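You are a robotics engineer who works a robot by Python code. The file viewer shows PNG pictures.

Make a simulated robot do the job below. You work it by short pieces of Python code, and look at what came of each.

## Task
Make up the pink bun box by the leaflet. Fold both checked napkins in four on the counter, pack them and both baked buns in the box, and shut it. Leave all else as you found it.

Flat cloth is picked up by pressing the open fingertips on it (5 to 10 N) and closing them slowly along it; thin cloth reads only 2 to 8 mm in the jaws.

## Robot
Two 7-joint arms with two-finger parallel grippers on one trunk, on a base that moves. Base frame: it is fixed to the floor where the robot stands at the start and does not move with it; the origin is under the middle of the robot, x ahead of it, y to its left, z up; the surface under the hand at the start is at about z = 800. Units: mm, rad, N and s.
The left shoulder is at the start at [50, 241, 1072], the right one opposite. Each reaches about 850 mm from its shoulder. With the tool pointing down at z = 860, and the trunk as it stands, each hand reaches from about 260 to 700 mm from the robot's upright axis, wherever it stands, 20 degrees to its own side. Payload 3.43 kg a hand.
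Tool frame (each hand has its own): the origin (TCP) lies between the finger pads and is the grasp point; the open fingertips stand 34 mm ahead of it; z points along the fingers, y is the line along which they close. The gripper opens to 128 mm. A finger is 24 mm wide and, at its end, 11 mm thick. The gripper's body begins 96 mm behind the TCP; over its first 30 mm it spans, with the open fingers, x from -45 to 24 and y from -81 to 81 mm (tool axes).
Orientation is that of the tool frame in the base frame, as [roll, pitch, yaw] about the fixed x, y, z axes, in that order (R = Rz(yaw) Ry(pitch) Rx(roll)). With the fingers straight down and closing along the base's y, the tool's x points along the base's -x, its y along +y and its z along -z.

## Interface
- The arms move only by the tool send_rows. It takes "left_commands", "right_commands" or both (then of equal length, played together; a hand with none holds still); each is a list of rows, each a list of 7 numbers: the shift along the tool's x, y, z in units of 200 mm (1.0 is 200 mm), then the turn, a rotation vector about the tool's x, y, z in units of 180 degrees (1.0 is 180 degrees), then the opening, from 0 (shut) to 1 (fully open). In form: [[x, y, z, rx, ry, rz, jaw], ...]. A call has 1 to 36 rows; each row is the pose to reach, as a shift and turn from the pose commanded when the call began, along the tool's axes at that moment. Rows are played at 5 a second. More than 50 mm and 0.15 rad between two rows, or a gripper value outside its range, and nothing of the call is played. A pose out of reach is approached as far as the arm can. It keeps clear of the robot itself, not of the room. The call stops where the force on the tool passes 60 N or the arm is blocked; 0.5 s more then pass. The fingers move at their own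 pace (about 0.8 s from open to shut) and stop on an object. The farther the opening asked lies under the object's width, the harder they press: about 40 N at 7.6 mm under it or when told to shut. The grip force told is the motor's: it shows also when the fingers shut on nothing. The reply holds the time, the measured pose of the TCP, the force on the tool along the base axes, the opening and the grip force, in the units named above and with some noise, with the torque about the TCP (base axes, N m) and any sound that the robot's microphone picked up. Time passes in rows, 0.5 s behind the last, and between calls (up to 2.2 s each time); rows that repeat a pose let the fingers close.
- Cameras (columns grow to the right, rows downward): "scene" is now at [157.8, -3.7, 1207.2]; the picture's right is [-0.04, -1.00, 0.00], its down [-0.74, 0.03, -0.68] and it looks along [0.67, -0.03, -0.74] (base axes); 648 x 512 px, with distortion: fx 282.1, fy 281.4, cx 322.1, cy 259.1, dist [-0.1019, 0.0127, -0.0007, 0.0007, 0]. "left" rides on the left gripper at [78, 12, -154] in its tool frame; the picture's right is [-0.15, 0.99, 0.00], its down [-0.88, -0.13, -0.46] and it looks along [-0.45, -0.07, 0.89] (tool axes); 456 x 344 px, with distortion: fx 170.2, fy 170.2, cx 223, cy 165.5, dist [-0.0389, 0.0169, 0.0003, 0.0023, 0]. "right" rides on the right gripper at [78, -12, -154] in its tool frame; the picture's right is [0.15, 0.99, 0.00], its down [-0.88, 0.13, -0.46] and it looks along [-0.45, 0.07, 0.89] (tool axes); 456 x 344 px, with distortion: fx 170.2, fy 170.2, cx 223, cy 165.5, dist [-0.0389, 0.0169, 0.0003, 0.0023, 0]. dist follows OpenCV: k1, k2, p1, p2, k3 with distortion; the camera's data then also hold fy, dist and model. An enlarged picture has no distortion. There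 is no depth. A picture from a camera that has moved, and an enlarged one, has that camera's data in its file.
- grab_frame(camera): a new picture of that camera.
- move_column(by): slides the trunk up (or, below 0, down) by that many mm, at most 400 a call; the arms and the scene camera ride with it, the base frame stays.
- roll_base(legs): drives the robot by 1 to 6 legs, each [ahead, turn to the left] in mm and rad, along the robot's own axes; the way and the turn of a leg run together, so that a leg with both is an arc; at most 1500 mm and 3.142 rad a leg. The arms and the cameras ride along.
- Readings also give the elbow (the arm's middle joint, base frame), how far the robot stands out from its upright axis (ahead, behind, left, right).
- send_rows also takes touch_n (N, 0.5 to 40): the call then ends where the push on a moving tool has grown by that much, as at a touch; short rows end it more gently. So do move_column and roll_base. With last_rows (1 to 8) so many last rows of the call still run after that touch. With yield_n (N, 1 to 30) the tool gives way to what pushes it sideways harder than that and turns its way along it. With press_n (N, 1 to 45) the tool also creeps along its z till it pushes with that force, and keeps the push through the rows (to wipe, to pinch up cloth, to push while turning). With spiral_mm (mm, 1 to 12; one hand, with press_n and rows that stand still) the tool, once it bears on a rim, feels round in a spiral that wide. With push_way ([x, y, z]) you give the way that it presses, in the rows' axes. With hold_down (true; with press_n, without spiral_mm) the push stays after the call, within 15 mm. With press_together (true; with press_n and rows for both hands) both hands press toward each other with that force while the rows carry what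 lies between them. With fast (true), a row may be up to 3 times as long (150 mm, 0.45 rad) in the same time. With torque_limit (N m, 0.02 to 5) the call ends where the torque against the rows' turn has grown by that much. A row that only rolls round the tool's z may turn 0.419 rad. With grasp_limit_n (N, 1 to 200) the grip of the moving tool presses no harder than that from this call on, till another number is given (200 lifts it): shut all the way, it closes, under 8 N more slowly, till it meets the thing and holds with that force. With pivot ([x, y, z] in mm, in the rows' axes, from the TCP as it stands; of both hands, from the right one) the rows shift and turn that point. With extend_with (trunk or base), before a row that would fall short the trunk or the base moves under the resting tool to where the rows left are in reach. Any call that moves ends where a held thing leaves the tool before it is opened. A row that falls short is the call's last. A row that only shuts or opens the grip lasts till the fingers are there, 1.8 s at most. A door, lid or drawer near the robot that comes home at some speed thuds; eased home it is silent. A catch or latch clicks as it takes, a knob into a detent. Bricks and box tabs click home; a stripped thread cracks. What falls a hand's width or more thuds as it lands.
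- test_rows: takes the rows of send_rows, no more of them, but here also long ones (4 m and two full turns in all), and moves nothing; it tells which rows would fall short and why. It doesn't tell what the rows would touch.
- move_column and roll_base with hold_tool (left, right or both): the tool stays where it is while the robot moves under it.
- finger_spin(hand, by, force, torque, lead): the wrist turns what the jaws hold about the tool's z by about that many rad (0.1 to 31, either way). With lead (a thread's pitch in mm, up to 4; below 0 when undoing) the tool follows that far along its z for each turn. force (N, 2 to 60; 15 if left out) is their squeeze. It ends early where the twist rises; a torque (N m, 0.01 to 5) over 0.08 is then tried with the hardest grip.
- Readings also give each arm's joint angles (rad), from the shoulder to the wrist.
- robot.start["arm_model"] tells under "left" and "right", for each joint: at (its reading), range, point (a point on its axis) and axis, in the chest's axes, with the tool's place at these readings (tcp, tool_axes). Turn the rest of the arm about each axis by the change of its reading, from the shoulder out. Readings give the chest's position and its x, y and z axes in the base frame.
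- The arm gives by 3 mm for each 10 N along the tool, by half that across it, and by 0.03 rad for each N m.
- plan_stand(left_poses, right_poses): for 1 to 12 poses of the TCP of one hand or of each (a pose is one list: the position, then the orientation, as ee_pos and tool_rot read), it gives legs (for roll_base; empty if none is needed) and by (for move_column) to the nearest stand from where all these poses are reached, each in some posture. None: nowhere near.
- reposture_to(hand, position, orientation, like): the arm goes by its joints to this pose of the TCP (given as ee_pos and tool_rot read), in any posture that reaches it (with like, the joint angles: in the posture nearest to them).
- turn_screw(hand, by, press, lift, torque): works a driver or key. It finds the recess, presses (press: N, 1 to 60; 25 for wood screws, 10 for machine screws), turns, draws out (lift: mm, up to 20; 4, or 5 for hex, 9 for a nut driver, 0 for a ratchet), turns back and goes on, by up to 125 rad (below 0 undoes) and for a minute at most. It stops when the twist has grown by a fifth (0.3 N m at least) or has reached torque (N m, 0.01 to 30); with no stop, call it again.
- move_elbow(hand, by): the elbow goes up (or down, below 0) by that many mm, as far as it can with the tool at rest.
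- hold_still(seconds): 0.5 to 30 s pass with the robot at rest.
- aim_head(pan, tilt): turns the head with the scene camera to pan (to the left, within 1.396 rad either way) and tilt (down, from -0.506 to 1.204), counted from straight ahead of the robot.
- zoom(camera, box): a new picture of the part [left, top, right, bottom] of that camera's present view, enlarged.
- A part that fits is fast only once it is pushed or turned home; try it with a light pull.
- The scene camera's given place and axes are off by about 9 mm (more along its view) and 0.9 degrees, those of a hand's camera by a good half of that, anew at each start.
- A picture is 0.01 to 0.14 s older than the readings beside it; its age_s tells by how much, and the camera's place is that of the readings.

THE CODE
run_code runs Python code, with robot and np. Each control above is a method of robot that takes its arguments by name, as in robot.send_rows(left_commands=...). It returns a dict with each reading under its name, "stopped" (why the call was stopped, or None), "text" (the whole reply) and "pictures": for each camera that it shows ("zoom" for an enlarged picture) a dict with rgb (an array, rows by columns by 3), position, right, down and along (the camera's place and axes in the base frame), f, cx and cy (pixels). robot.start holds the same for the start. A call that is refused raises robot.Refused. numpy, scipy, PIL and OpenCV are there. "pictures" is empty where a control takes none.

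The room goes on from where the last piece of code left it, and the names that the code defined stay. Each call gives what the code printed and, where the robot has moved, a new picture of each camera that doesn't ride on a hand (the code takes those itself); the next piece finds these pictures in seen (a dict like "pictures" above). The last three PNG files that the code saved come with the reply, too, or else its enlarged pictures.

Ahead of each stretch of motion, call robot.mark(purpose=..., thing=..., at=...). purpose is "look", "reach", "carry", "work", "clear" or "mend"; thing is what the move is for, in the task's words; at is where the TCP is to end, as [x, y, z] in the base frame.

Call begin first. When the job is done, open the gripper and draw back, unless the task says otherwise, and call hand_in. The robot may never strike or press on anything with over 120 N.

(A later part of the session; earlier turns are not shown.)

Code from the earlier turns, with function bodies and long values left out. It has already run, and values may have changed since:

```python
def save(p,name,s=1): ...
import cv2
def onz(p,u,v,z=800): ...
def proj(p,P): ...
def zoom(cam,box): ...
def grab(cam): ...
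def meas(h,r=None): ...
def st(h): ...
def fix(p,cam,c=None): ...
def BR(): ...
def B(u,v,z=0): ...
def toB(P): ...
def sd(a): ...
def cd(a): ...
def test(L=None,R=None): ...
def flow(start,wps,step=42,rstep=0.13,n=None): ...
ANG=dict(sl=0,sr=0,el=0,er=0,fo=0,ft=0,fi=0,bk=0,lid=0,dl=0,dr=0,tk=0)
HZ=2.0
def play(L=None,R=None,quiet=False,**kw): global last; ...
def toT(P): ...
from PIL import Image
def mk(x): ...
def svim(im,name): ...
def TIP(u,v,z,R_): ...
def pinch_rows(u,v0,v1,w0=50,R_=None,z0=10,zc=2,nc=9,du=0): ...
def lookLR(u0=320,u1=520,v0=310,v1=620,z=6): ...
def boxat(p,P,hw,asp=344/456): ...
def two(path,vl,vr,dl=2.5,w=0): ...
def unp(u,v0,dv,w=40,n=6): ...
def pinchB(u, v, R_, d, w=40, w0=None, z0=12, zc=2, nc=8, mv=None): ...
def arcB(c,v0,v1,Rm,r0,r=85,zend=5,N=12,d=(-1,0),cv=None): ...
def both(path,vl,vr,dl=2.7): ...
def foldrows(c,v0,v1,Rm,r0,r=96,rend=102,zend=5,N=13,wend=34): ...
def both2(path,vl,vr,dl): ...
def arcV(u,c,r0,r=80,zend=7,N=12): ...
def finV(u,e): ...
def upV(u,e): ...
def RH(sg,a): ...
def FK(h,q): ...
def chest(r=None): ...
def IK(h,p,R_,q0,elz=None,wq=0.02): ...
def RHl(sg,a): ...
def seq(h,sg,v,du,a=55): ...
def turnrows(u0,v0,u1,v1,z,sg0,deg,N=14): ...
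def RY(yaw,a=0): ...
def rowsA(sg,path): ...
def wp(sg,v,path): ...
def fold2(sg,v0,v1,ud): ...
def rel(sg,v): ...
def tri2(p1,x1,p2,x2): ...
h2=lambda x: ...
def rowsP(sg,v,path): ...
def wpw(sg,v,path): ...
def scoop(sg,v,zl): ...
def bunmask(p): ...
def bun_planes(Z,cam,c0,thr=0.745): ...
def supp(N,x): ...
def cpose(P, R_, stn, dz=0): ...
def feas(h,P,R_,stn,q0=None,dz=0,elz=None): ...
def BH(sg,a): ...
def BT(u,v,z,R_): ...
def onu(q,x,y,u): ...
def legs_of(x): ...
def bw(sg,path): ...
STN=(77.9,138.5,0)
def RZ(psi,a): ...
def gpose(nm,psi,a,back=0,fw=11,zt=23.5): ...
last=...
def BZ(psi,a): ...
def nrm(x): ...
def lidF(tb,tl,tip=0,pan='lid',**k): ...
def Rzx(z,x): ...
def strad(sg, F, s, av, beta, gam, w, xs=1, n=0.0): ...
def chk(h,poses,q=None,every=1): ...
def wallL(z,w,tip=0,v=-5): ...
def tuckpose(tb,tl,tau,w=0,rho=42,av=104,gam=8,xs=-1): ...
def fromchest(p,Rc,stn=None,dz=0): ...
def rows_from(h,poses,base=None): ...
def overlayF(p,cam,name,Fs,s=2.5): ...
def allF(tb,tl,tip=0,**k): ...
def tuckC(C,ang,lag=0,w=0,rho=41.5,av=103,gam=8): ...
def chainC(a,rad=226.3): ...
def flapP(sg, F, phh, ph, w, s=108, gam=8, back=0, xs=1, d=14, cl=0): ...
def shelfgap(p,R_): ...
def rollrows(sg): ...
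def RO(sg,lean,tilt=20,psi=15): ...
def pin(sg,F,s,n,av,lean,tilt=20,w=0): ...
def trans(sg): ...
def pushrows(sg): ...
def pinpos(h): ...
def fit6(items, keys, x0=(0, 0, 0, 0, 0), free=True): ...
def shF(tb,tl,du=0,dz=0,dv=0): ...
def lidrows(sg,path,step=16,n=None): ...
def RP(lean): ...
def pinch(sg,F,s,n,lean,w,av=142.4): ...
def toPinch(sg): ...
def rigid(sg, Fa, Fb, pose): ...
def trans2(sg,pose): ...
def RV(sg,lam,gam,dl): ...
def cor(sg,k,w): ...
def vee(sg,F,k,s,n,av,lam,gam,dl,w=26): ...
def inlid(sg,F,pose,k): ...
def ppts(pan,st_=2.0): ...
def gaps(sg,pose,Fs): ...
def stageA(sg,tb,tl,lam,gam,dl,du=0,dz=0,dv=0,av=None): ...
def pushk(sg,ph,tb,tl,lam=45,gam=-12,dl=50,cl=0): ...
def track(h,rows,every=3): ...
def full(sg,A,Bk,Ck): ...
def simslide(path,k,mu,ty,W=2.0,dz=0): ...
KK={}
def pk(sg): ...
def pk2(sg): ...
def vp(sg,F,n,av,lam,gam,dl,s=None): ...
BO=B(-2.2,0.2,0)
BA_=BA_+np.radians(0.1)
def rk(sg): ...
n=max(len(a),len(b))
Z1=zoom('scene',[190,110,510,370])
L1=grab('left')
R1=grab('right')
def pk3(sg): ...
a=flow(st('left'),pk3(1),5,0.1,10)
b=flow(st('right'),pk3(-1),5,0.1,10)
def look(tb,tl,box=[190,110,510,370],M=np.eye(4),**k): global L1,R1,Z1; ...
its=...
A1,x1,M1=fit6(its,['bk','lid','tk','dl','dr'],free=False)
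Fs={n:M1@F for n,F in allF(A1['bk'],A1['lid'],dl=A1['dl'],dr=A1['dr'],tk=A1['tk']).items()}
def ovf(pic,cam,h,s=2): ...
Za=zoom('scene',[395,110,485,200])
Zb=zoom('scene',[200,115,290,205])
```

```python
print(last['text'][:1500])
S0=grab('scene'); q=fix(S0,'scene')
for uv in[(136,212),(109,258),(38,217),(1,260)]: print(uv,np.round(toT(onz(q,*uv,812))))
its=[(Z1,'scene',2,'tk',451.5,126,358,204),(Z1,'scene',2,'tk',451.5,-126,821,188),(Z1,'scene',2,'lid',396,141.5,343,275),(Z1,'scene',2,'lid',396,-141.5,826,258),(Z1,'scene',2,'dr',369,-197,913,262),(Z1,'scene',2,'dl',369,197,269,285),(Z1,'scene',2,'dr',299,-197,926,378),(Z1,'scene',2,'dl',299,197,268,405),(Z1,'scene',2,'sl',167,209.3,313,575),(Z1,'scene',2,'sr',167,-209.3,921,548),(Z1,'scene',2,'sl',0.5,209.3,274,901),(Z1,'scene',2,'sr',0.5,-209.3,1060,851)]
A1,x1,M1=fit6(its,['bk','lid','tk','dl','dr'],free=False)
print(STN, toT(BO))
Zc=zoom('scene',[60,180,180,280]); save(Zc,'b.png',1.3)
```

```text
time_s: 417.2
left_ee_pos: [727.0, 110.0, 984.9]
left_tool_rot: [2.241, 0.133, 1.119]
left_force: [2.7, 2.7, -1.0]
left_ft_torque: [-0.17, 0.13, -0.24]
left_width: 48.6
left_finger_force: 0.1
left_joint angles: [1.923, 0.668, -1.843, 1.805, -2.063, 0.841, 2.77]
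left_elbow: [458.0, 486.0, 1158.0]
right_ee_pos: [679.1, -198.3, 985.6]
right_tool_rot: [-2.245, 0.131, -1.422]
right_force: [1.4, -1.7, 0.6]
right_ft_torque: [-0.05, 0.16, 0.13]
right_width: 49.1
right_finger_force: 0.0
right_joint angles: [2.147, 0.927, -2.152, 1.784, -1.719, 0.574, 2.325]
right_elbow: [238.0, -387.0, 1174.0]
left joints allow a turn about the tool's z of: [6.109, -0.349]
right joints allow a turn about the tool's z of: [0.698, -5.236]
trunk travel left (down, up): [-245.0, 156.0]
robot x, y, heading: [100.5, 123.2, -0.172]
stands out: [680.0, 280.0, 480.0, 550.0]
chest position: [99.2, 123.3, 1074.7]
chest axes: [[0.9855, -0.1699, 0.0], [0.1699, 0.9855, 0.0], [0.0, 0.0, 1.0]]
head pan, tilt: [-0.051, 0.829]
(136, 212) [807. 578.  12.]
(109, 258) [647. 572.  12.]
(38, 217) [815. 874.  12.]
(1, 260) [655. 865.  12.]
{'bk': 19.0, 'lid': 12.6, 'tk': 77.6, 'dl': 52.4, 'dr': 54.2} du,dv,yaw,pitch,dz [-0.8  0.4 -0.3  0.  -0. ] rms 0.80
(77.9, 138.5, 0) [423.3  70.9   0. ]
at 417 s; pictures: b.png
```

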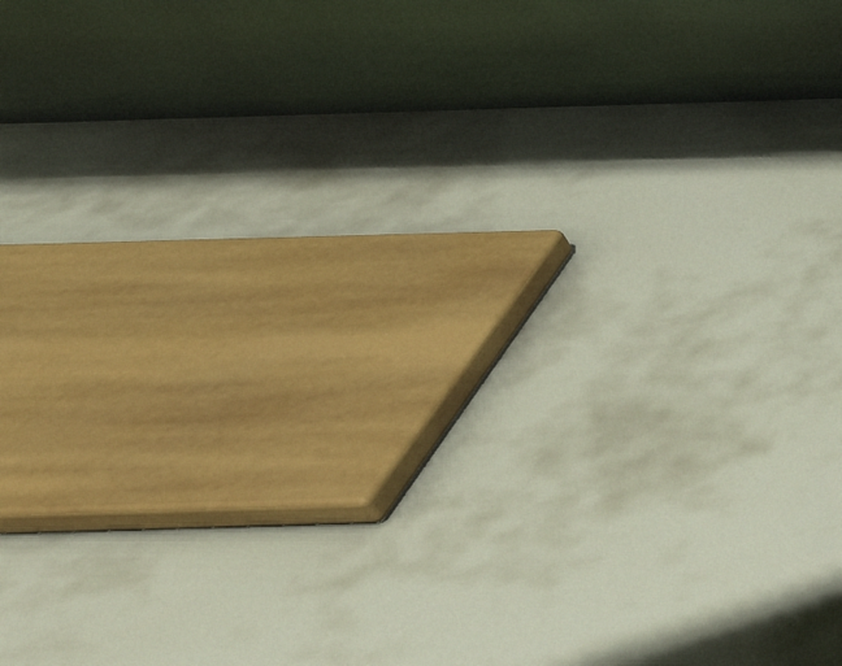

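```python
BO=B(-0.8,0.4,0); BA_=BA_+np.radians(-0.2); ANG.update(bk=19.3,lid=12.3,dl=52.4,dr=53.5,tk=77)
KAP=28; WC=49; SA=101; NA=2.5
def clampP(sg,F,sA,nA,av,dl,eps,w=None,kap=None):
    w=WC if w is None else w; kap=KAP if kap is None else kap
    es,en0=F[:3,0],F[:3,2]; in0=-sg*F[:3,1]; en=cd(eps)*en0+sd(eps)*in0; inw=cd(eps)*in0-sd(eps)*en0
    y=sd(kap)*es+cd(kap)*en; x0=cd(kap)*es-sd(kap)*en; z=cd(dl)*inw+sd(dl)*x0
    R_=BR()@np.c_[np.cross(sg*y,z),sg*y,z]; P=B(*(F@np.array([233+sA,sg*av,HZ+nA,1]))[:3])
    return (P-R_@np.array([-12,-sg*(w/2+5.5),34.]),R_,w)
def edgeP(sg,F,ph,cl,dl,eps=2.5):
    dn=(WC+11)*cd(KAP); return clampP(sg,F,SA,55.5*sd(ph)-1.5*cd(ph)-dn*cd(eps),141.5+55.5*cd(ph)+1.5*sd(ph)+cl+dn*sd(eps),dl,eps)
def mid(sg,F,pose,k):
    y={'A':-1,'B':1}[k]*sg*(pose[2]/2+5.5); q=np.linalg.inv(F)@np.r_[toB(pose[0]+pose[1]@np.array([-12,y,34.])),1]; return np.array([q[0]-233,q[2]-HZ,sg*q[1]])
def simP(path,k,mu,ty,fr=0.03,W=2.0,dz=0,r=101.,a0=1.5,rest=(24.5,17.5),N=12):
    g=0.33
    def P(tb,tl): return np.array([63*cd(tb)+r*cd(tb+tl+a0),63*sd(tb)+r*sd(tb+tl+a0)])
    def ik(p):
        c=(p@p-63**2-r*r)/(2*63*r); ph=np.degrees(np.arccos(np.clip(c,-1,0.9995))); tb=np.degrees(np.arctan2(p[1],p[0])-np.arctan2(r*sd(ph),63+r*cd(ph))); return tb,ph-a0
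    def grav(tb,tl): gl=g*(0.1*cd(tb+tl)-0.014*sd(tb+tl)); return gl+g*0.063*cd(tb),gl
    gb,gl=grav(29,22.7); sb,sl_=29+gb/k,22.7+gl/k; x=0; out=[]; up=0; fm=0
    pts=[P(*(np.array(a[:2])*(1-t)+np.array(b[:2])*t))+[0,dz] for a,b in zip(path,path[1:]) for t in np.linspace(0,1,N+1)[1:]]
    for i,p in enumerate(pts):
        for it in range(300):
            q=p-[x,0]; tb,tl=ik(q); gb,gl=grav(tb,tl)
            Tb=np.clip(k*(tb-sb),-gb*0.3,ty)+gb; Tl=np.clip(k*(tl-sl_),-gl*0.3,ty)+gl
            d=q-63*np.array([cd(tb),sd(tb)]); F=np.linalg.solve(np.array([[-q[1],q[0]],[-d[1],d[0]]])/1000,[Tb,Tl])
            if abs(F[0])<=mu*max(W-F[1],0.3): break
            x+=0.2*np.sign(F[0])
        sb=max(sb,tb-ty/k); sl_=max(sl_,tl-ty/k); up=max(up,F[1]); fm=max(fm,np.hypot(*F))
        if i%N==N-1: out.append('x%.0f(%.0f,%.0f)F%.1f,%.1f'%(x,tb,tl,*F))
    return ' '.join(out)
pth=[(19.3,12.3),(29,23),(39,34),(44,46),(49,60),(55,74),(60,86),(64,99)]
for k in(0.003,0.007):
  for mu in(0.3,0.45):
    for ty in(0.15,0.45): print(k,mu,ty,simP(pth,k,mu,ty))
F0=lidF(19.3,12.3)
CK=[(29,23,18,2.5),(39,34,12,2.5),(44,46,7,2.5),(49,60,4,2.5),(55,74,4,2.5),(58,80,4,-4),(61,87,4,-14),(64,99,4,-15)]
for sg,h in((1,'left'),(-1,'right')):
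    K=[clampP(sg,F0,SA+4,45,208,35,18),edgeP(sg,F0,53,12,22,4),edgeP(sg,F0,53,0,22),edgeP(sg,F0,72,0,22),edgeP(sg,F0,92.5,0,22)]
    rows=flow(st(h),K[:2],25,0.13); print(len(rows),[gaps(sg,r,allF(19.3,12.3)) for r in rows],[round(shelfgap(*r[:2])) for r in rows] if sg>0 else '')
    for k,ph in zip(K[2:],(53,72,92.5)): print(ph,gaps(sg,k,allF(19.3,12.3,dl=ph,dr=ph)),mid(sg,F0,k,'A'),mid(sg,F0,k,'B'))
    for tb,tl,dl,eps in CK:
        k=clampP(sg,lidF(tb,tl),SA,NA,143,dl,eps); K.append(k); ph=92.5 if eps>0 else 89; print((tb,tl),gaps(sg,k,allF(tb,tl,dl=ph,dr=ph)),mid(sg,lidF(tb,tl),k,'B'))
    chk(h,K)
    KK[h]=K
test(KK['left'],KK['right']);
```

```text
0.003 0.3 0.15 x0(29,23)F0.0,0.3 x0(39,34)F-0.3,-0.4 x0(44,46)F-0.5,-1.1 x0(49,60)F-0.2,-1.6 x0(55,74)F0.2,-2.0 x0(60,86)F0.5,-1.7 x0(64,99)F0.6,-1.4
0.003 0.3 0.45 x0(29,23)F0.0,0.3 x0(39,34)F-0.3,-0.4 x0(44,46)F-0.5,-1.1 x0(49,60)F-0.2,-1.6 x0(55,74)F0.2,-2.0 x0(60,86)F0.7,-2.1 x1(65,98)F1.2,-2.2
0.003 0.45 0.15 x0(29,23)F0.0,0.3 x0(39,34)F-0.3,-0.4 x0(44,46)F-0.5,-1.1 x0(49,60)F-0.2,-1.6 x0(55,74)F0.2,-2.0 x0(60,86)F0.5,-1.7 x0(64,99)F0.6,-1.4
0.003 0.45 0.45 x0(29,23)F0.0,0.3 x0(39,34)F-0.3,-0.4 x0(44,46)F-0.5,-1.1 x0(49,60)F-0.2,-1.6 x0(55,74)F0.2,-2.0 x0(60,86)F0.7,-2.1 x0(64,99)F1.3,-2.2
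0.007 0.3 0.15 x0(29,23)F0.0,0.3 x-1(40,33)F-0.8,-0.6 x-19(46,32)F-0.3,0.8 x-61(43,33)F-0.6,-0.0 x-122(35,30)F-0.8,-0.8 x-170(25,27)F-0.7,-0.5 x-206(15,26)F-0.6,-0.1
0.007 0.3 0.45 x0(29,23)F0.0,0.3 x-1(40,33)F-0.8,-0.6 x-19(46,32)F-0.3,0.8 x-61(43,33)F-0.6,-0.0 x-122(35,30)F-0.8,-0.8 x-170(25,27)F-0.7,-0.5 x-206(15,26)F-0.6,-0.1
0.007 0.45 0.15 x0(29,23)F0.0,0.3 x0(39,34)F-1.0,-1.0 x0(44,46)F-1.3,-2.6 x0(49,60)F-0.8,-1.7 x0(55,74)F-0.8,-0.9 x0(60,86)F-0.7,-0.9 x0(64,99)F-0.7,-1.0
0.007 0.45 0.45 x0(29,23)F0.0,0.3 x0(39,34)F-1.0,-1.0 x0(44,46)F-1.3,-2.6 x0(49,60)F-0.9,-4.1 x0(55,74)F0.1,-4.9 x0(60,86)F1.2,-5.4 x0(64,99)F1.8,-4.8
11 [{}, {}, {}, {}, {}, {}, {}, {}, {}, {}, {}] [39, 46, 56, 66, 75, 85, 95, 98, 108, 128, 137]
53 {'2dl': -0.3} [101.   -9.5 178.4] [129.2  43.4 176.1]
72 {'2dl': -0.0} [101.   -0.6 162.4] [129.2  52.3 160.1]
92.5 {'1dl': 0.0, '2dl': 0.0, '1lid': 0.1} [101.    2.6 142.9] [129.2  55.5 140.6]
(29, 23) {'1dl': 0.1, '2dl': 0.1, '1lid': 0.2} [129.2  55.4 140.7]
(39, 34) {'1dl': 0.1, '2dl': 0.1, '1lid': 0.2} [129.2  55.4 140.7]
(44, 46) {'1dl': 0.1, '2dl': 0.1, '1lid': 0.1} [129.2  55.4 140.7]
(49, 60) {'1dl': 0.1, '2dl': 0.1, '1lid': 0.1} [129.2  55.4 140.7]
(55, 74) {'1dl': 0.1, '2dl': 0.1, '1lid': 0.1} [129.2  55.4 140.7]
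(58, 80) {'1dl': -0.1, '2dl': 2.5, '1lid': -0.1} [129.2  55.3 146.7]
(61, 87) {'1dl': -0.6, '1lid': -0.6} [129.2  53.9 155.8]
(64, 99) {'2sl': 4.1, '1dl': -0.6, '1lid': -0.7} [129.2  53.7 156.7]
0 tips [303. 208. 148.] wristT [531. 469. 193.] camB [227. 390. 196.] low 82 err 0.0 0.000 [ 1.5  1.1 -1.8  1.8 -2.5 -0.1  2.2]
1 tips [330. 195.  99.] wristT [635. 516. 107.] camB [324. 398. 111.] low 18 err 0.0 0.000 [ 1.4  0.7 -1.9  1.  -2.7 -0.9  2.5]
2 tips [330. 182.  98.] wristT [639. 504. 101.] camB [327. 385. 106.] low 16 err 0.0 0.000 [ 1.4  0.7 -1.9  1.  -2.7 -0.9  2.5]
3 tips [325. 166. 106.] wristT [635. 488. 109.] camB [322. 369. 114.] low 23 err 0.0 0.000 [ 1.4  0.7 -1.9  1.1 -2.7 -0.9  2.5]
4 tips [323. 146. 109.] wristT [633. 469. 112.] camB [320. 350. 116.] low 26 err 0.0 0.000 [ 1.4  0.7 -1.9  1.1 -2.6 -0.8  2.5]
5 tips [283. 146. 146.] wristT [615. 475. 119.] camB [291. 349. 158.] low 38 err 0.0 0.000 [ 1.4  0.8 -1.8  1.2 -2.7 -0.9  2.2]
6 tips [233. 145. 169.] wristT [599. 481. 132.] camB [251. 345. 197.] low 58 err 0.0 0.000 [ 1.4  0.8 -1.7  1.3 -2.8 -1.   1.9]
7 tips [192. 144. 171.] wristT [581. 484. 142.] camB [209. 341. 219.] low 77 err 0.0 0.000 [ 1.4  0.9 -1.7  1.4 -2.9 -1.   1.6]
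8 tips [148. 143. 161.] wristT [551. 485. 138.] camB [150. 337. 222.] low 90 err 0.0 0.000 [ 1.4  1.  -1.8  1.6 -2.9 -1.   1.2]
9 tips [109. 143. 137.] wristT [520. 484. 111.] camB [ 90. 337. 195.] low 62 err 0.0 0.000 [ 1.4  1.1 -1.8  1.7 -2.9 -1.   0.8]
10 tips [ 94. 145. 122.] wristT [530. 487. 119.] camB [ 81. 336. 193.] low 50 err 0.0 0.000 [ 1.6  1.  -2.1  1.6 -2.9 -1.1  0.6]
11 tips [ 82. 149. 105.] wristT [543. 485. 144.] camB [ 74. 329. 199.] low 46 err 0.0 0.000 [ 1.8  0.9 -2.3  1.6 -2.9 -1.1  0.5]
12 tips [ 71. 149.  74.] wristT [521. 484. 128.] camB [ 39. 328. 166.] low 13 err 0.0 0.000 [ 1.8  0.9 -2.4  1.7 -2.9 -1.   0.2]
11 [{}, {}, {}, {}, {}, {}, {}, {}, {}, {}, {}] 
53 {'2dr': -0.3} [101.   -9.5 178.4] [129.2  43.4 176.1]
72 {'2dr': -0.0} [101.   -0.6 162.4] [129.2  52.3 160.1]
92.5 {'1dr': 0.0, '2dr': 0.0, '1lid': 0.0} [101.    2.6 142.9] [129.2  55.5 140.6]
(29, 23) {'1dr': 0.1, '2dr': 0.1, '1lid': 0.1} [129.2  55.4 140.7]
(39, 34) {'1dr': 0.1, '2dr': 0.1, '1lid': 0.1} [129.2  55.4 140.7]
(44, 46) {'1dr': 0.1, '2dr': 0.1, '1lid': 0.1} [129.2  55.4 140.7]
(49, 60) {'1dr': 0.1, '2dr': 0.1, '1lid': 0.1} [129.2  55.4 140.7]
(55, 74) {'1dr': 0.1, '2dr': 0.1, '1lid': 0.1} [129.2  55.4 140.7]
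(58, 80) {'1dr': -0.1, '2dr': 2.5, '1lid': -0.2} [129.2  55.3 146.7]
(61, 87) {'1dr': -0.6, '1lid': -0.6} [129.2  53.9 155.8]
(64, 99) {'2sr': 4.6, '1dr': -0.6, '1lid': -0.7} [129.2  53.7 156.7]
0 tips [ 303. -208.  148.] wristT [ 542. -323.  193.] camB [ 227. -390.  196.] low 82 err 0.0 0.000 [ 2.   1.1 -2.5  1.5 -2.4 -0.6  2.3]
1 tips [ 330. -195.   99.] wristT [ 648. -367.  107.] camB [ 324. -398.  111.] low 18 err 0.0 0.000 [ 1.4  0.6 -2.4  0.3 -2.3 -1.5  2.7]
2 tips [ 330. -182.   98.] wristT [ 652. -355.  101.] camB [ 327. -385.  106.] low 16 err 0.0 0.000 [ 1.4  0.5 -2.4  0.3 -2.3 -1.5  2.7]
3 tips [ 325. -166.  106.] wristT [ 647. -339.  109.] camB [ 322. -369.  114.] low 23 err 0.0 0.000 [ 1.5  0.6 -2.4  0.6 -2.3 -1.4  2.6]
4 tips [ 323. -146.  109.] wristT [ 645. -320.  112.] camB [ 320. -350.  116.] low 26 err 0.0 0.000 [ 1.5  0.6 -2.4  0.7 -2.3 -1.3  2.5]
5 tips [ 283. -146.  146.] wristT [ 627. -326.  119.] camB [ 291. -349.  158.] low 38 err 0.0 0.000 [ 1.6  0.7 -2.3  0.9 -2.4 -1.4  2.2]
6 tips [ 233. -145.  169.] wristT [ 611. -333.  132.] camB [ 251. -345.  197.] low 58 err 0.0 0.000 [ 1.6  0.8 -2.3  1.  -2.5 -1.5  1.8]
7 tips [ 192. -144.  171.] wristT [ 593. -337.  142.] camB [ 209. -341.  219.] low 77 err 0.0 0.000 [ 1.7  0.9 -2.3  1.1 -2.6 -1.5  1.5]
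8 tips [ 148. -143.  161.] wristT [ 563. -338.  138.] camB [ 150. -337.  222.] low 90 err 0.0 0.000 [ 1.7  1.  -2.2  1.3 -2.7 -1.4  1.2]
9 tips [ 109. -143.  137.] wristT [ 532. -339.  111.] camB [  90. -337.  195.] low 62 err 0.0 0.000 [ 1.6  1.1 -2.2  1.4 -2.8 -1.4  0.8]
10 tips [  94. -145.  122.] wristT [ 542. -342.  119.] camB [  81. -336.  193.] low 50 err 0.0 0.000 [ 1.7  1.1 -2.3  1.3 -2.9 -1.5  0.7]
11 tips [  82. -149.  105.] wristT [ 555. -339.  144.] camB [  74. -329.  199.] low 46 err 0.2 0.001 [ 1.9  1.  -2.6  1.3 -2.9 -1.5  0.4]
12 tips [  71. -149.   74.] wristT [ 533. -339.  128.] camB [  39. -328.  166.] low 13 err 9.9 0.037 [ 1.8  1.  -2.6  1.3 -2.9 -1.5  0.1]
every row is in reach
at 417 s; pictures: scene
```

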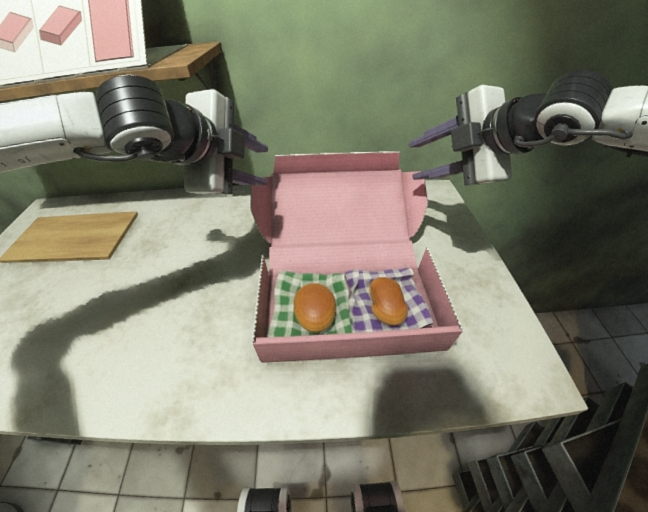

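```python
def need(tb,tl,k=0.007,Mf=0,r=101.,W=2.0):
    g=0.33; gl=g*(0.1*cd(tb+tl)-0.014*sd(tb+tl)); gb=gl+g*0.063*cd(tb); gl0=g*(0.1*cd(51.7)-0.014*sd(51.7)); gb0=gl0+g*0.063*cd(29)
    Tb=k*(tb-29)-gb0+gb+gb0-Mf-gb0*0; Tl=k*(tl-22.7)-gl0+gl-Mf; Tb=k*(tb-29)-gb0+gb-Mf
    h2=63*np.array([cd(tb),sd(tb)]); d=r*np.array([cd(tb+tl+1.5),sd(tb+tl+1.5)]); q=h2+d
    F=np.linalg.solve(np.array([[-q[1],q[0]],[-d[1],d[0]]])/1000,[Tb,Tl]); return -F[0]/max(W-F[1],0.05),F
for Mf in(0,0.05):
    print('Mf',Mf,'   tl:',*['%9d'%t for t in range(25,75,5)])
    for tb in range(28,68,4): print('tb',tb,'      ',*['%5.2f/%3.0f'%(need(tb,tl,Mf=Mf)[0],10*need(tb,tl,Mf=Mf)[1][1]) for tl in range(25,75,5)])
```

```text
Mf 0    tl:        25        30        35        40        45        50        55        60        65        70
tb 28         0.27/ -8  0.43/-19  0.46/-29  0.45/-37  0.42/-44  0.39/-50  0.34/-56  0.30/-61  0.25/-66  0.21/-71
tb 32         0.08/ -0  0.35/-13  0.40/-23  0.40/-32  0.38/-39  0.34/-46  0.30/-52  0.26/-58  0.21/-63  0.17/-67
tb 36        -0.27/  8  0.27/ -6  0.36/-17  0.36/-27  0.34/-35  0.31/-42  0.27/-48  0.22/-54  0.18/-59  0.13/-64
tb 40        -3.14/ 18  0.20/  2  0.33/-11  0.33/-21  0.31/-30  0.28/-37  0.24/-44  0.19/-50  0.15/-55  0.10/-60
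tb 44        -18.18/ 28  0.14/ 10  0.32/ -4  0.32/-15  0.29/-25  0.26/-33  0.21/-40  0.17/-46  0.12/-51  0.08/-56
tb 48        -20.08/ 38  0.18/ 18  0.38/  3  0.34/ -9  0.30/-19  0.25/-28  0.20/-35  0.15/-42  0.10/-47  0.05/-52
tb 52        -19.19/ 48  0.81/ 26  0.62/ 10  0.41/ -3  0.32/-14  0.25/-23  0.20/-31  0.14/-38  0.09/-44  0.04/-49
tb 56        -15.48/ 59  3.29/ 35  2.24/ 17  0.57/  3  0.38/ -9  0.28/-19  0.21/-27  0.14/-34  0.08/-40  0.03/-45
tb 60        -8.93/ 69  8.13/ 43 17.72/ 24  0.98/  9  0.50/ -4  0.34/-14  0.23/-23  0.15/-30  0.09/-36  0.03/-41
tb 64         0.44/ 79 15.31/ 51 23.26/ 30  2.30/ 14  0.72/  1  0.43/-10  0.28/-19  0.18/-26  0.10/-33  0.03/-38
Mf 0.05    tl:        25        30        35        40        45        50        55        60        65        70
tb 28        -0.09/ -3  0.25/-15  0.34/-25  0.36/-33  0.35/-40  0.32/-47  0.29/-53  0.25/-58  0.21/-64  0.16/-68
tb 32        -0.54/  6  0.12/ -8  0.27/-19  0.30/-28  0.30/-36  0.28/-43  0.24/-49  0.21/-55  0.16/-60  0.12/-65
tb 36        -2.43/ 15 -0.03/ -0  0.20/-12  0.26/-22  0.26/-31  0.24/-38  0.21/-45  0.17/-51  0.13/-56  0.09/-61
tb 40        -30.56/ 25 -0.29/  8  0.14/ -5  0.22/-16  0.23/-25  0.21/-33  0.18/-40  0.14/-46  0.10/-52  0.05/-57
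tb 44        -34.14/ 35 -1.47/ 16  0.10/  2  0.20/-10  0.21/-20  0.18/-28  0.15/-36  0.11/-42  0.07/-48  0.03/-53
tb 48        -34.93/ 46 -11.99/ 25  0.09/  9  0.21/ -4  0.21/-14  0.18/-23  0.14/-31  0.10/-38  0.05/-43  0.01/-48
tb 52        -32.85/ 57 -10.85/ 34  0.33/ 16  0.28/  3  0.23/ -9  0.19/-18  0.14/-26  0.09/-33  0.04/-39 -0.01/-44
tb 56        -27.89/ 68 -7.30/ 43  4.86/ 24  0.52/  9  0.31/ -3  0.22/-13  0.15/-22  0.09/-29  0.04/-35 -0.02/-41
tb 60        -20.03/ 79 -1.34/ 51  9.40/ 31  1.50/ 15  0.48/  2  0.29/ -8  0.19/-17  0.11/-25  0.04/-31 -0.02/-37
tb 64        -9.29/ 89  7.00/ 60 15.97/ 38 20.18/ 21  0.83/  7  0.41/ -4  0.25/-13  0.14/-21  0.06/-28 -0.01/-34
at 417 s; pictures: none, as the robot has not moved
```

```python
Zr=zoom('scene',[430,330,648,512]); save(Zr,'r0.png',1.6)
Image.fromarray(np.clip((Zr['rgb']/255.)**0.6*255,0,255).astype(np.uint8)).resize((int(Zr['rgb'].shape[1]*1.6),int(Zr['rgb'].shape[0]*1.6))).save('r0.png')
q=fix(S0,'scene'); base=onz(q,460,480,0); print('post foot',toT(base))
for uv in[(625,385),(641,364),(578,505),(647,420)]:
    print(uv,[ (z,np.round(toT(onz(q,*uv,z))[:2])) for z in(400,600,800,900,1000)])
for h in('left','right'):
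    qq=None
    for k in KK[h]:
        qq,e,ea,pts=feas(h,k[0],k[1],STN,qq); print(h,np.round(pts[3]+[78,138.5,274]),end='; ')
    print()
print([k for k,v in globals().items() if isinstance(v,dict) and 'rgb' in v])
```

```text
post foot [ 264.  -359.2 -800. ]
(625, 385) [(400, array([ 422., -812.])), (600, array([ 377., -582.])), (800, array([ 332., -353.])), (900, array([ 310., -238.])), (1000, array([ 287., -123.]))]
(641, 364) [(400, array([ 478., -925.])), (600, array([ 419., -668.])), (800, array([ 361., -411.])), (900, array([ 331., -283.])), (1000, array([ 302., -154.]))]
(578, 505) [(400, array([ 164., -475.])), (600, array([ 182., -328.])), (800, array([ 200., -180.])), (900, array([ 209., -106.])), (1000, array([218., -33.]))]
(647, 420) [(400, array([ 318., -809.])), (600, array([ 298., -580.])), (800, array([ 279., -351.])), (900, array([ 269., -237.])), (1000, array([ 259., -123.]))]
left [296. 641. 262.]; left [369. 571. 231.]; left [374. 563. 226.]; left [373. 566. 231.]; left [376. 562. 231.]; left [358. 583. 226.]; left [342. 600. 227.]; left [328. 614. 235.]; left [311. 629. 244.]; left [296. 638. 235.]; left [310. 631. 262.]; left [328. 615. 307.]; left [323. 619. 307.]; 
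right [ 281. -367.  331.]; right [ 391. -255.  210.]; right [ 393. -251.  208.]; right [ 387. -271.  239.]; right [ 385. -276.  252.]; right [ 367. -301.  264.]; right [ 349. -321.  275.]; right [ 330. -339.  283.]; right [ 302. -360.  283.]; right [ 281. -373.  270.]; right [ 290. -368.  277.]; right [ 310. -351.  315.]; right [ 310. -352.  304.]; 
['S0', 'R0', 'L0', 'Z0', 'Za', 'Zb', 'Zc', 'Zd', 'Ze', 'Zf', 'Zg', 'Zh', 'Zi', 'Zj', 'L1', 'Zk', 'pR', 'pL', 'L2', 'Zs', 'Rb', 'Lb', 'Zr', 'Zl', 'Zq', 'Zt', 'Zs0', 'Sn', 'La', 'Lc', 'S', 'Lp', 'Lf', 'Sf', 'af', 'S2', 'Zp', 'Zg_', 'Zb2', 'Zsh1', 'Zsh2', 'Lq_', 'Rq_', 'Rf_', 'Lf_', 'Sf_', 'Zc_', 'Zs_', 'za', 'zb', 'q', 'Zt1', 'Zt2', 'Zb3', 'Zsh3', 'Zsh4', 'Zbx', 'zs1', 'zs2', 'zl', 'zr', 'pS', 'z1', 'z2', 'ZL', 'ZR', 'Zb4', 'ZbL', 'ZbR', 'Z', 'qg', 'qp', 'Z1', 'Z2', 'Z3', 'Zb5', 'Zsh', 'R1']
at 417 s; pictures: r0.png
```

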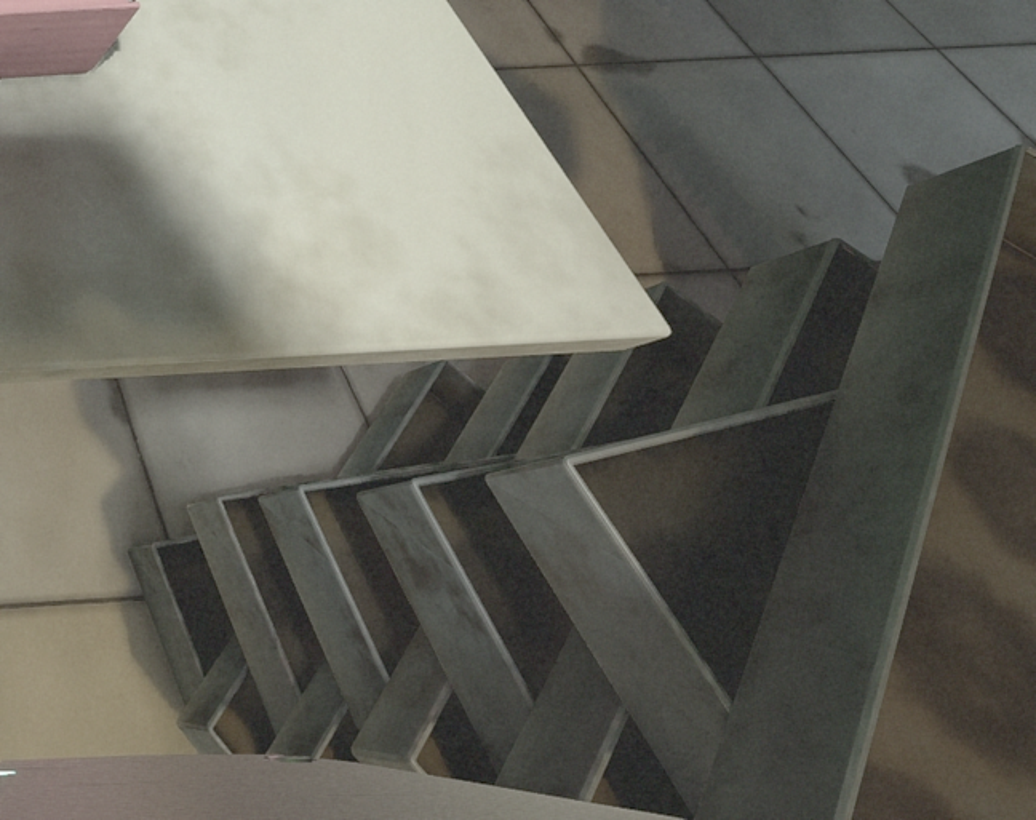

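```python
F0=lidF(19.3,12.3)
def ap(sg): return [clampP(sg,F0,SA+4,45,206,35,18),edgeP(sg,F0,53,18,23,5),edgeP(sg,F0,53,6,23)]
a=flow(st('left'),ap(1),25,0.125); b=flow(st('right'),ap(-1),25,0.125); n=max(len(a),len(b)); a=flow(st('left'),ap(1),25,0.125,n); b=flow(st('right'),ap(-1),25,0.125,n)
print(n,[gaps(1,r,allF(19.3,12.3)) for r in a],[gaps(-1,r,allF(19.3,12.3)) for r in b])
t=test(a,b)
if 'every row' in t['text']:
    robot.mark(purpose='mend',thing='side flaps of the box lid',at=list(map(float,a[-1][0])))
    r=play(a,b)
    def look(tb,tl,box=[190,110,510,370],M=np.eye(4),**k):
        global Z1,L1,R1
        Z1=zoom('scene',box); L1=grab('left'); R1=grab('right'); Fs={n:M@F for n,F in allF(tb,tl,**k).items()}
        overlayF(Z1,'scene','o.png',Fs,2)
        svim(np.hstack([overlayF(L1,'left',None,Fs,2),overlayF(R1,'right',None,Fs,2)]),'h.png')
        for sg,h in((1,'left'),(-1,'right')):
            p,R_=meas(h); P=(p,R_,last[h+'_width']); print(h,'A',mid(sg,M@lidF(tb,tl),P,'A'),'B',mid(sg,M@lidF(tb,tl),P,'B'))
    look(19.3,12.3)
```

```text
12 [{}, {}, {}, {}, {}, {}, {}, {}, {}, {}, {}, {'2dl': 5.2}] [{}, {}, {}, {}, {}, {}, {}, {}, {}, {}, {}, {'2dr': 6.0}]
every row is in reach
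t 420.2 stopped: None
  left [773.9 165.5 898.7] [90.3 -4.2 15.2] F [0.7, 3.6, -1.3] T [0.01, -0.05, -0.1] w 48.6 g 0.1 q [1.49, 0.69, -2.08, 1.02, -2.49, -0.95, 2.44] el [465.0, 492.0, 1041.0]
  right [ 705.7 -266.4  898.7] [-90.6  -4.1 -33.2] F [1.0, -1.5, 2.7] T [-0.62, 0.15, 0.05] w 49.1 g 0.0 q [1.16, 0.64, -1.15, 0.44, -0.26, 1.4, -0.3] el [317.0, -331.0, 974.1]
  > left joints allow a turn about the tool's z of: [5.585, -0.698]
  > right joints allow a turn about the tool's z of: [3.316, -2.793]
left A [100.7  -9.  184.6] B [128.6  43.7 182.5]
right A [100.6  -9.4 183.1] B [128.8  43.6 180.7]
at 420 s; pictures: scene, o.png, h.png
```

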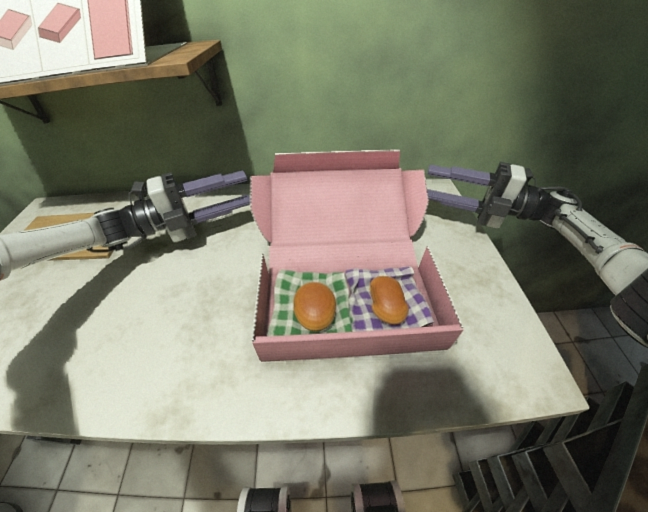

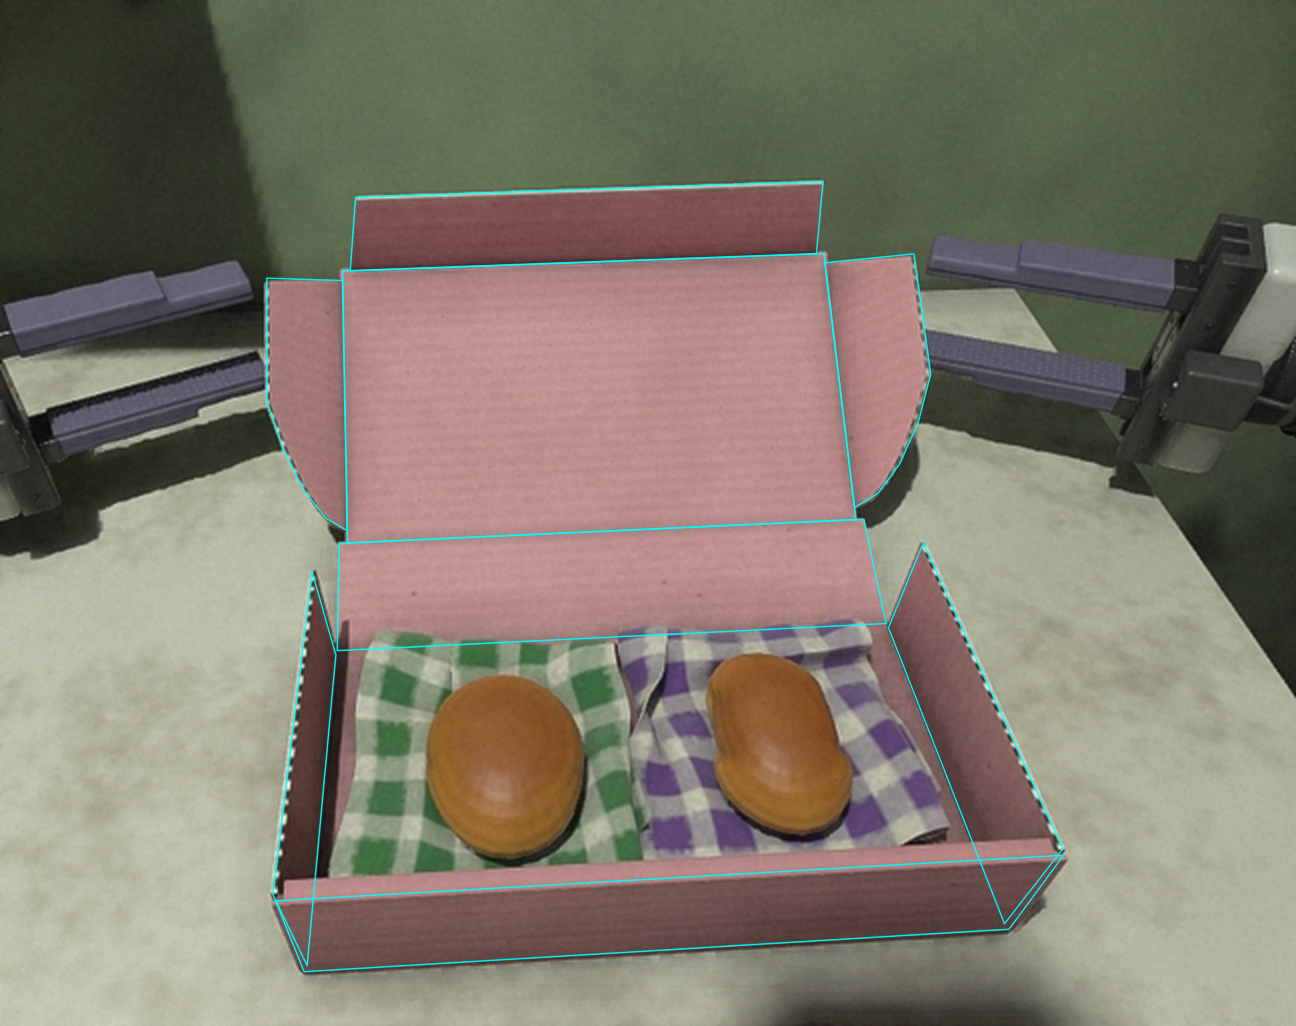

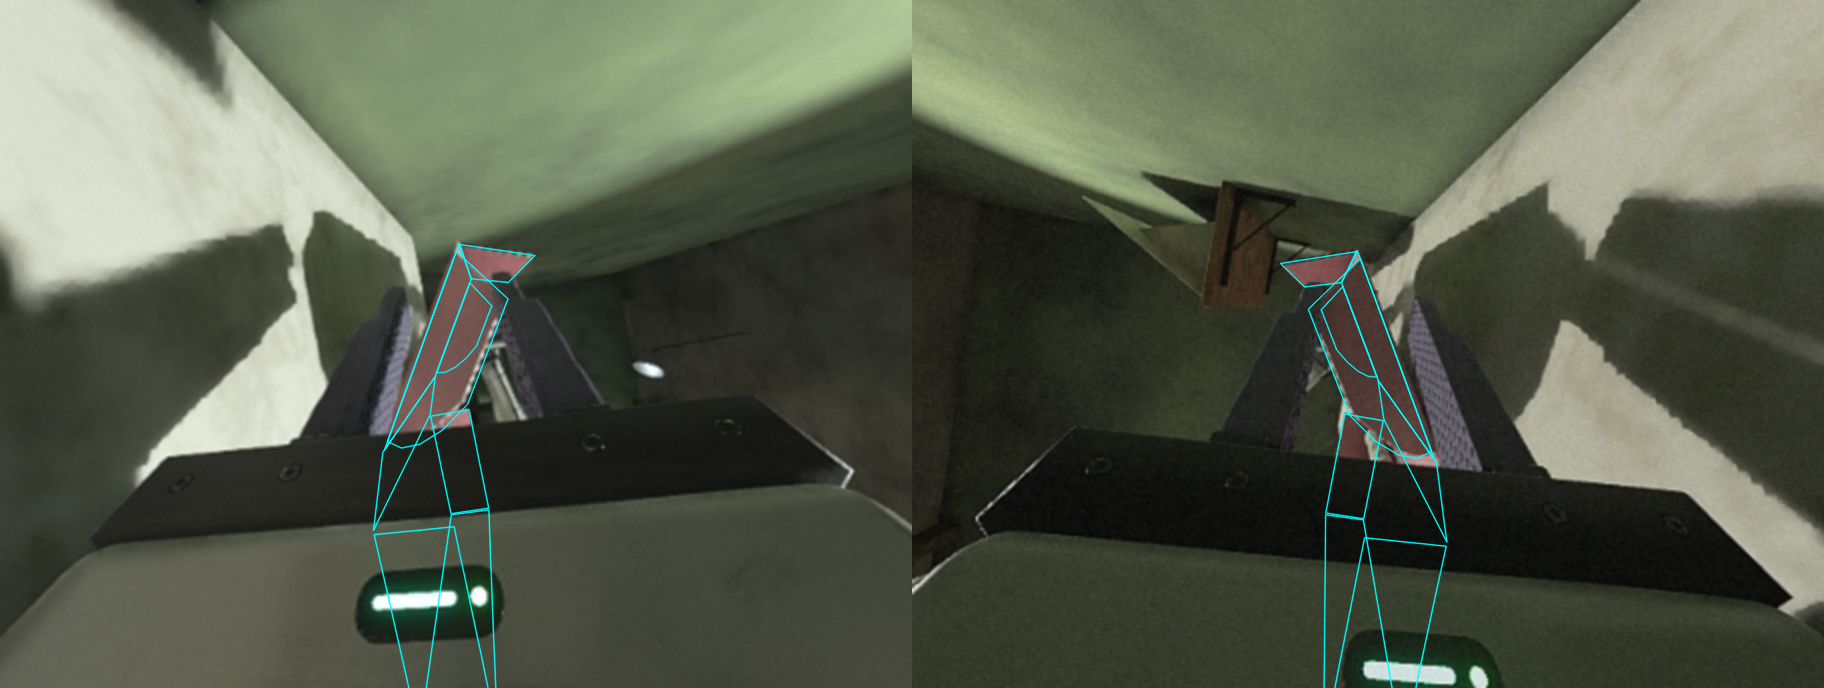

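```python
zl=zoom('left',[200,110,290,200]); zr=zoom('right',[170,115,260,205])
Fs=allF(19.3,12.3); ims=[]
for z,h,k in((zl,'left','dl'),(zr,'right','dr')):
    s=900/z['rgb'].shape[1]; z=dict(z); z['rgb']=np.clip((z['rgb']/255.)**0.65*255,0,255).astype(np.uint8)
    im=overlayF(z,h,None,{n:Fs[n] for n in(k,'lid','tk')},s); im2=ovf(z,h,h,s); base=np.array(Image.fromarray(z['rgb']).resize(im.shape[1::-1],Image.LANCZOS))
    m=np.abs(im2.astype(int)-base).sum(2)>30; im[m]=im2[m]; ims.append(im)
svim(np.hstack(ims),'h.png')
```

```text
at 420 s; pictures: h.png
```

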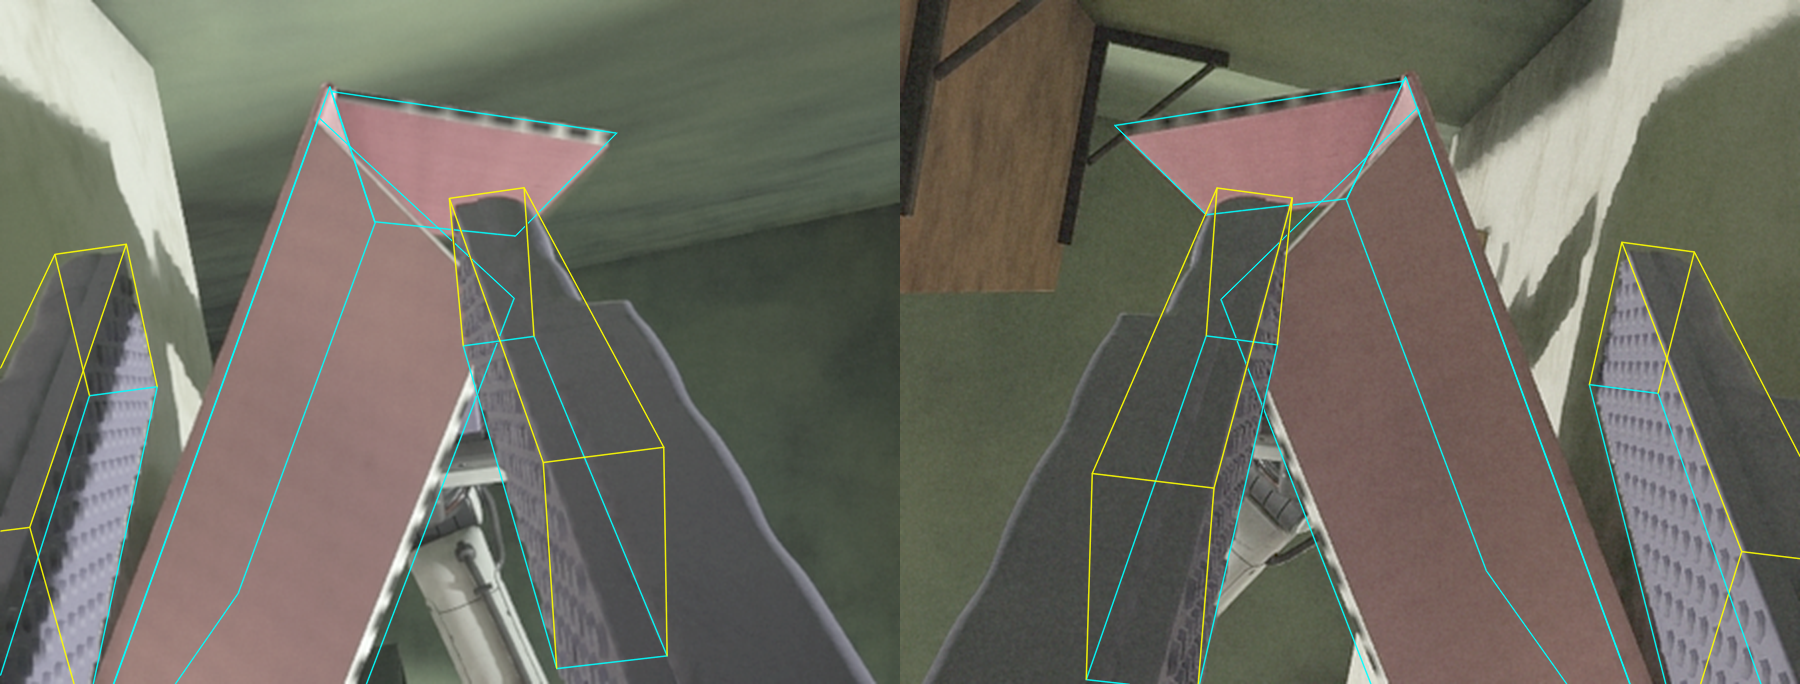

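```python
def p1(sg): return [edgeP(sg,F0,53,0,23),edgeP(sg,F0,62,-0.6,23),edgeP(sg,F0,72,-1.0,22.5),edgeP(sg,F0,82,-1.4,22)]
a=flow(st('left'),p1(1),5,0.1,8); b=flow(st('right'),p1(-1),5,0.1,8)
robot.mark(purpose='work',thing='side flaps of the box lid',at=list(map(float,a[-1][0])))
r=play(a,b)
def look(tb,tl,box=[190,110,510,370],M=np.eye(4),**k):
    global Z1,zl,zr
    Z1=zoom('scene',box); Fs={n:M@F for n,F in allF(tb,tl,**k).items()}; overlayF(Z1,'scene','o.png',Fs,2)
    zl=zoom('left',[165,90,305,230]); zr=zoom('right',[150,95,290,235]); ims=[]
    for z,h,kk in((zl,'left','l'),(zr,'right','r')):
        s=900/z['rgb'].shape[1]; z=dict(z); z['rgb']=np.clip((z['rgb']/255.)**0.65*255,0,255).astype(np.uint8)
        ims.append(overlayF(z,h,None,{n:Fs[n] for n in('d'+kk,'s'+kk,'lid','tk','bk','fo')},s))
    svim(np.hstack(ims),'h.png')
    for sg,h in((1,'left'),(-1,'right')):
        p,R_=meas(h); P=(p,R_,last[h+'_width']); print(h,'A',mid(sg,M@lidF(tb,tl),P,'A'),'B',mid(sg,M@lidF(tb,tl),P,'B'))
look(19.3,12.3,dl=82,dr=82)
```

```text
t 422.2 stopped: None
  left [763.8 134.1 908.5] [90.6 -4.4 14.4] F [0.4, 6.0, -0.8] T [0.1, -0.14, -0.11] w 48.6 g 0.1 q [1.52, 0.68, -2.07, 1.11, -2.48, -0.87, 2.42] el [468.0, 487.0, 1048.0]
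  right [ 705.  -234.2  908.5] [-90.5  -4.  -32.3] F [-0.2, -5.7, 2.2] T [-0.53, 0.02, 0.06] w 49.1 g 0.2 q [1.12, 0.71, -1.14, 0.7, -0.26, 1.24, -0.26] el [297.0, -348.0, 971.0]
  > left joints allow a turn about the tool's z of: [5.585, -0.698]
  > right joints allow a turn about the tool's z of: [3.491, -2.793]
left A [101.    2.1 152.1] B [128.8  54.7 149.7]
right A [100.4   2.3 151.2] B [128.7  55.3 149.1]
at 422 s; pictures: scene, o.png, h.png
```

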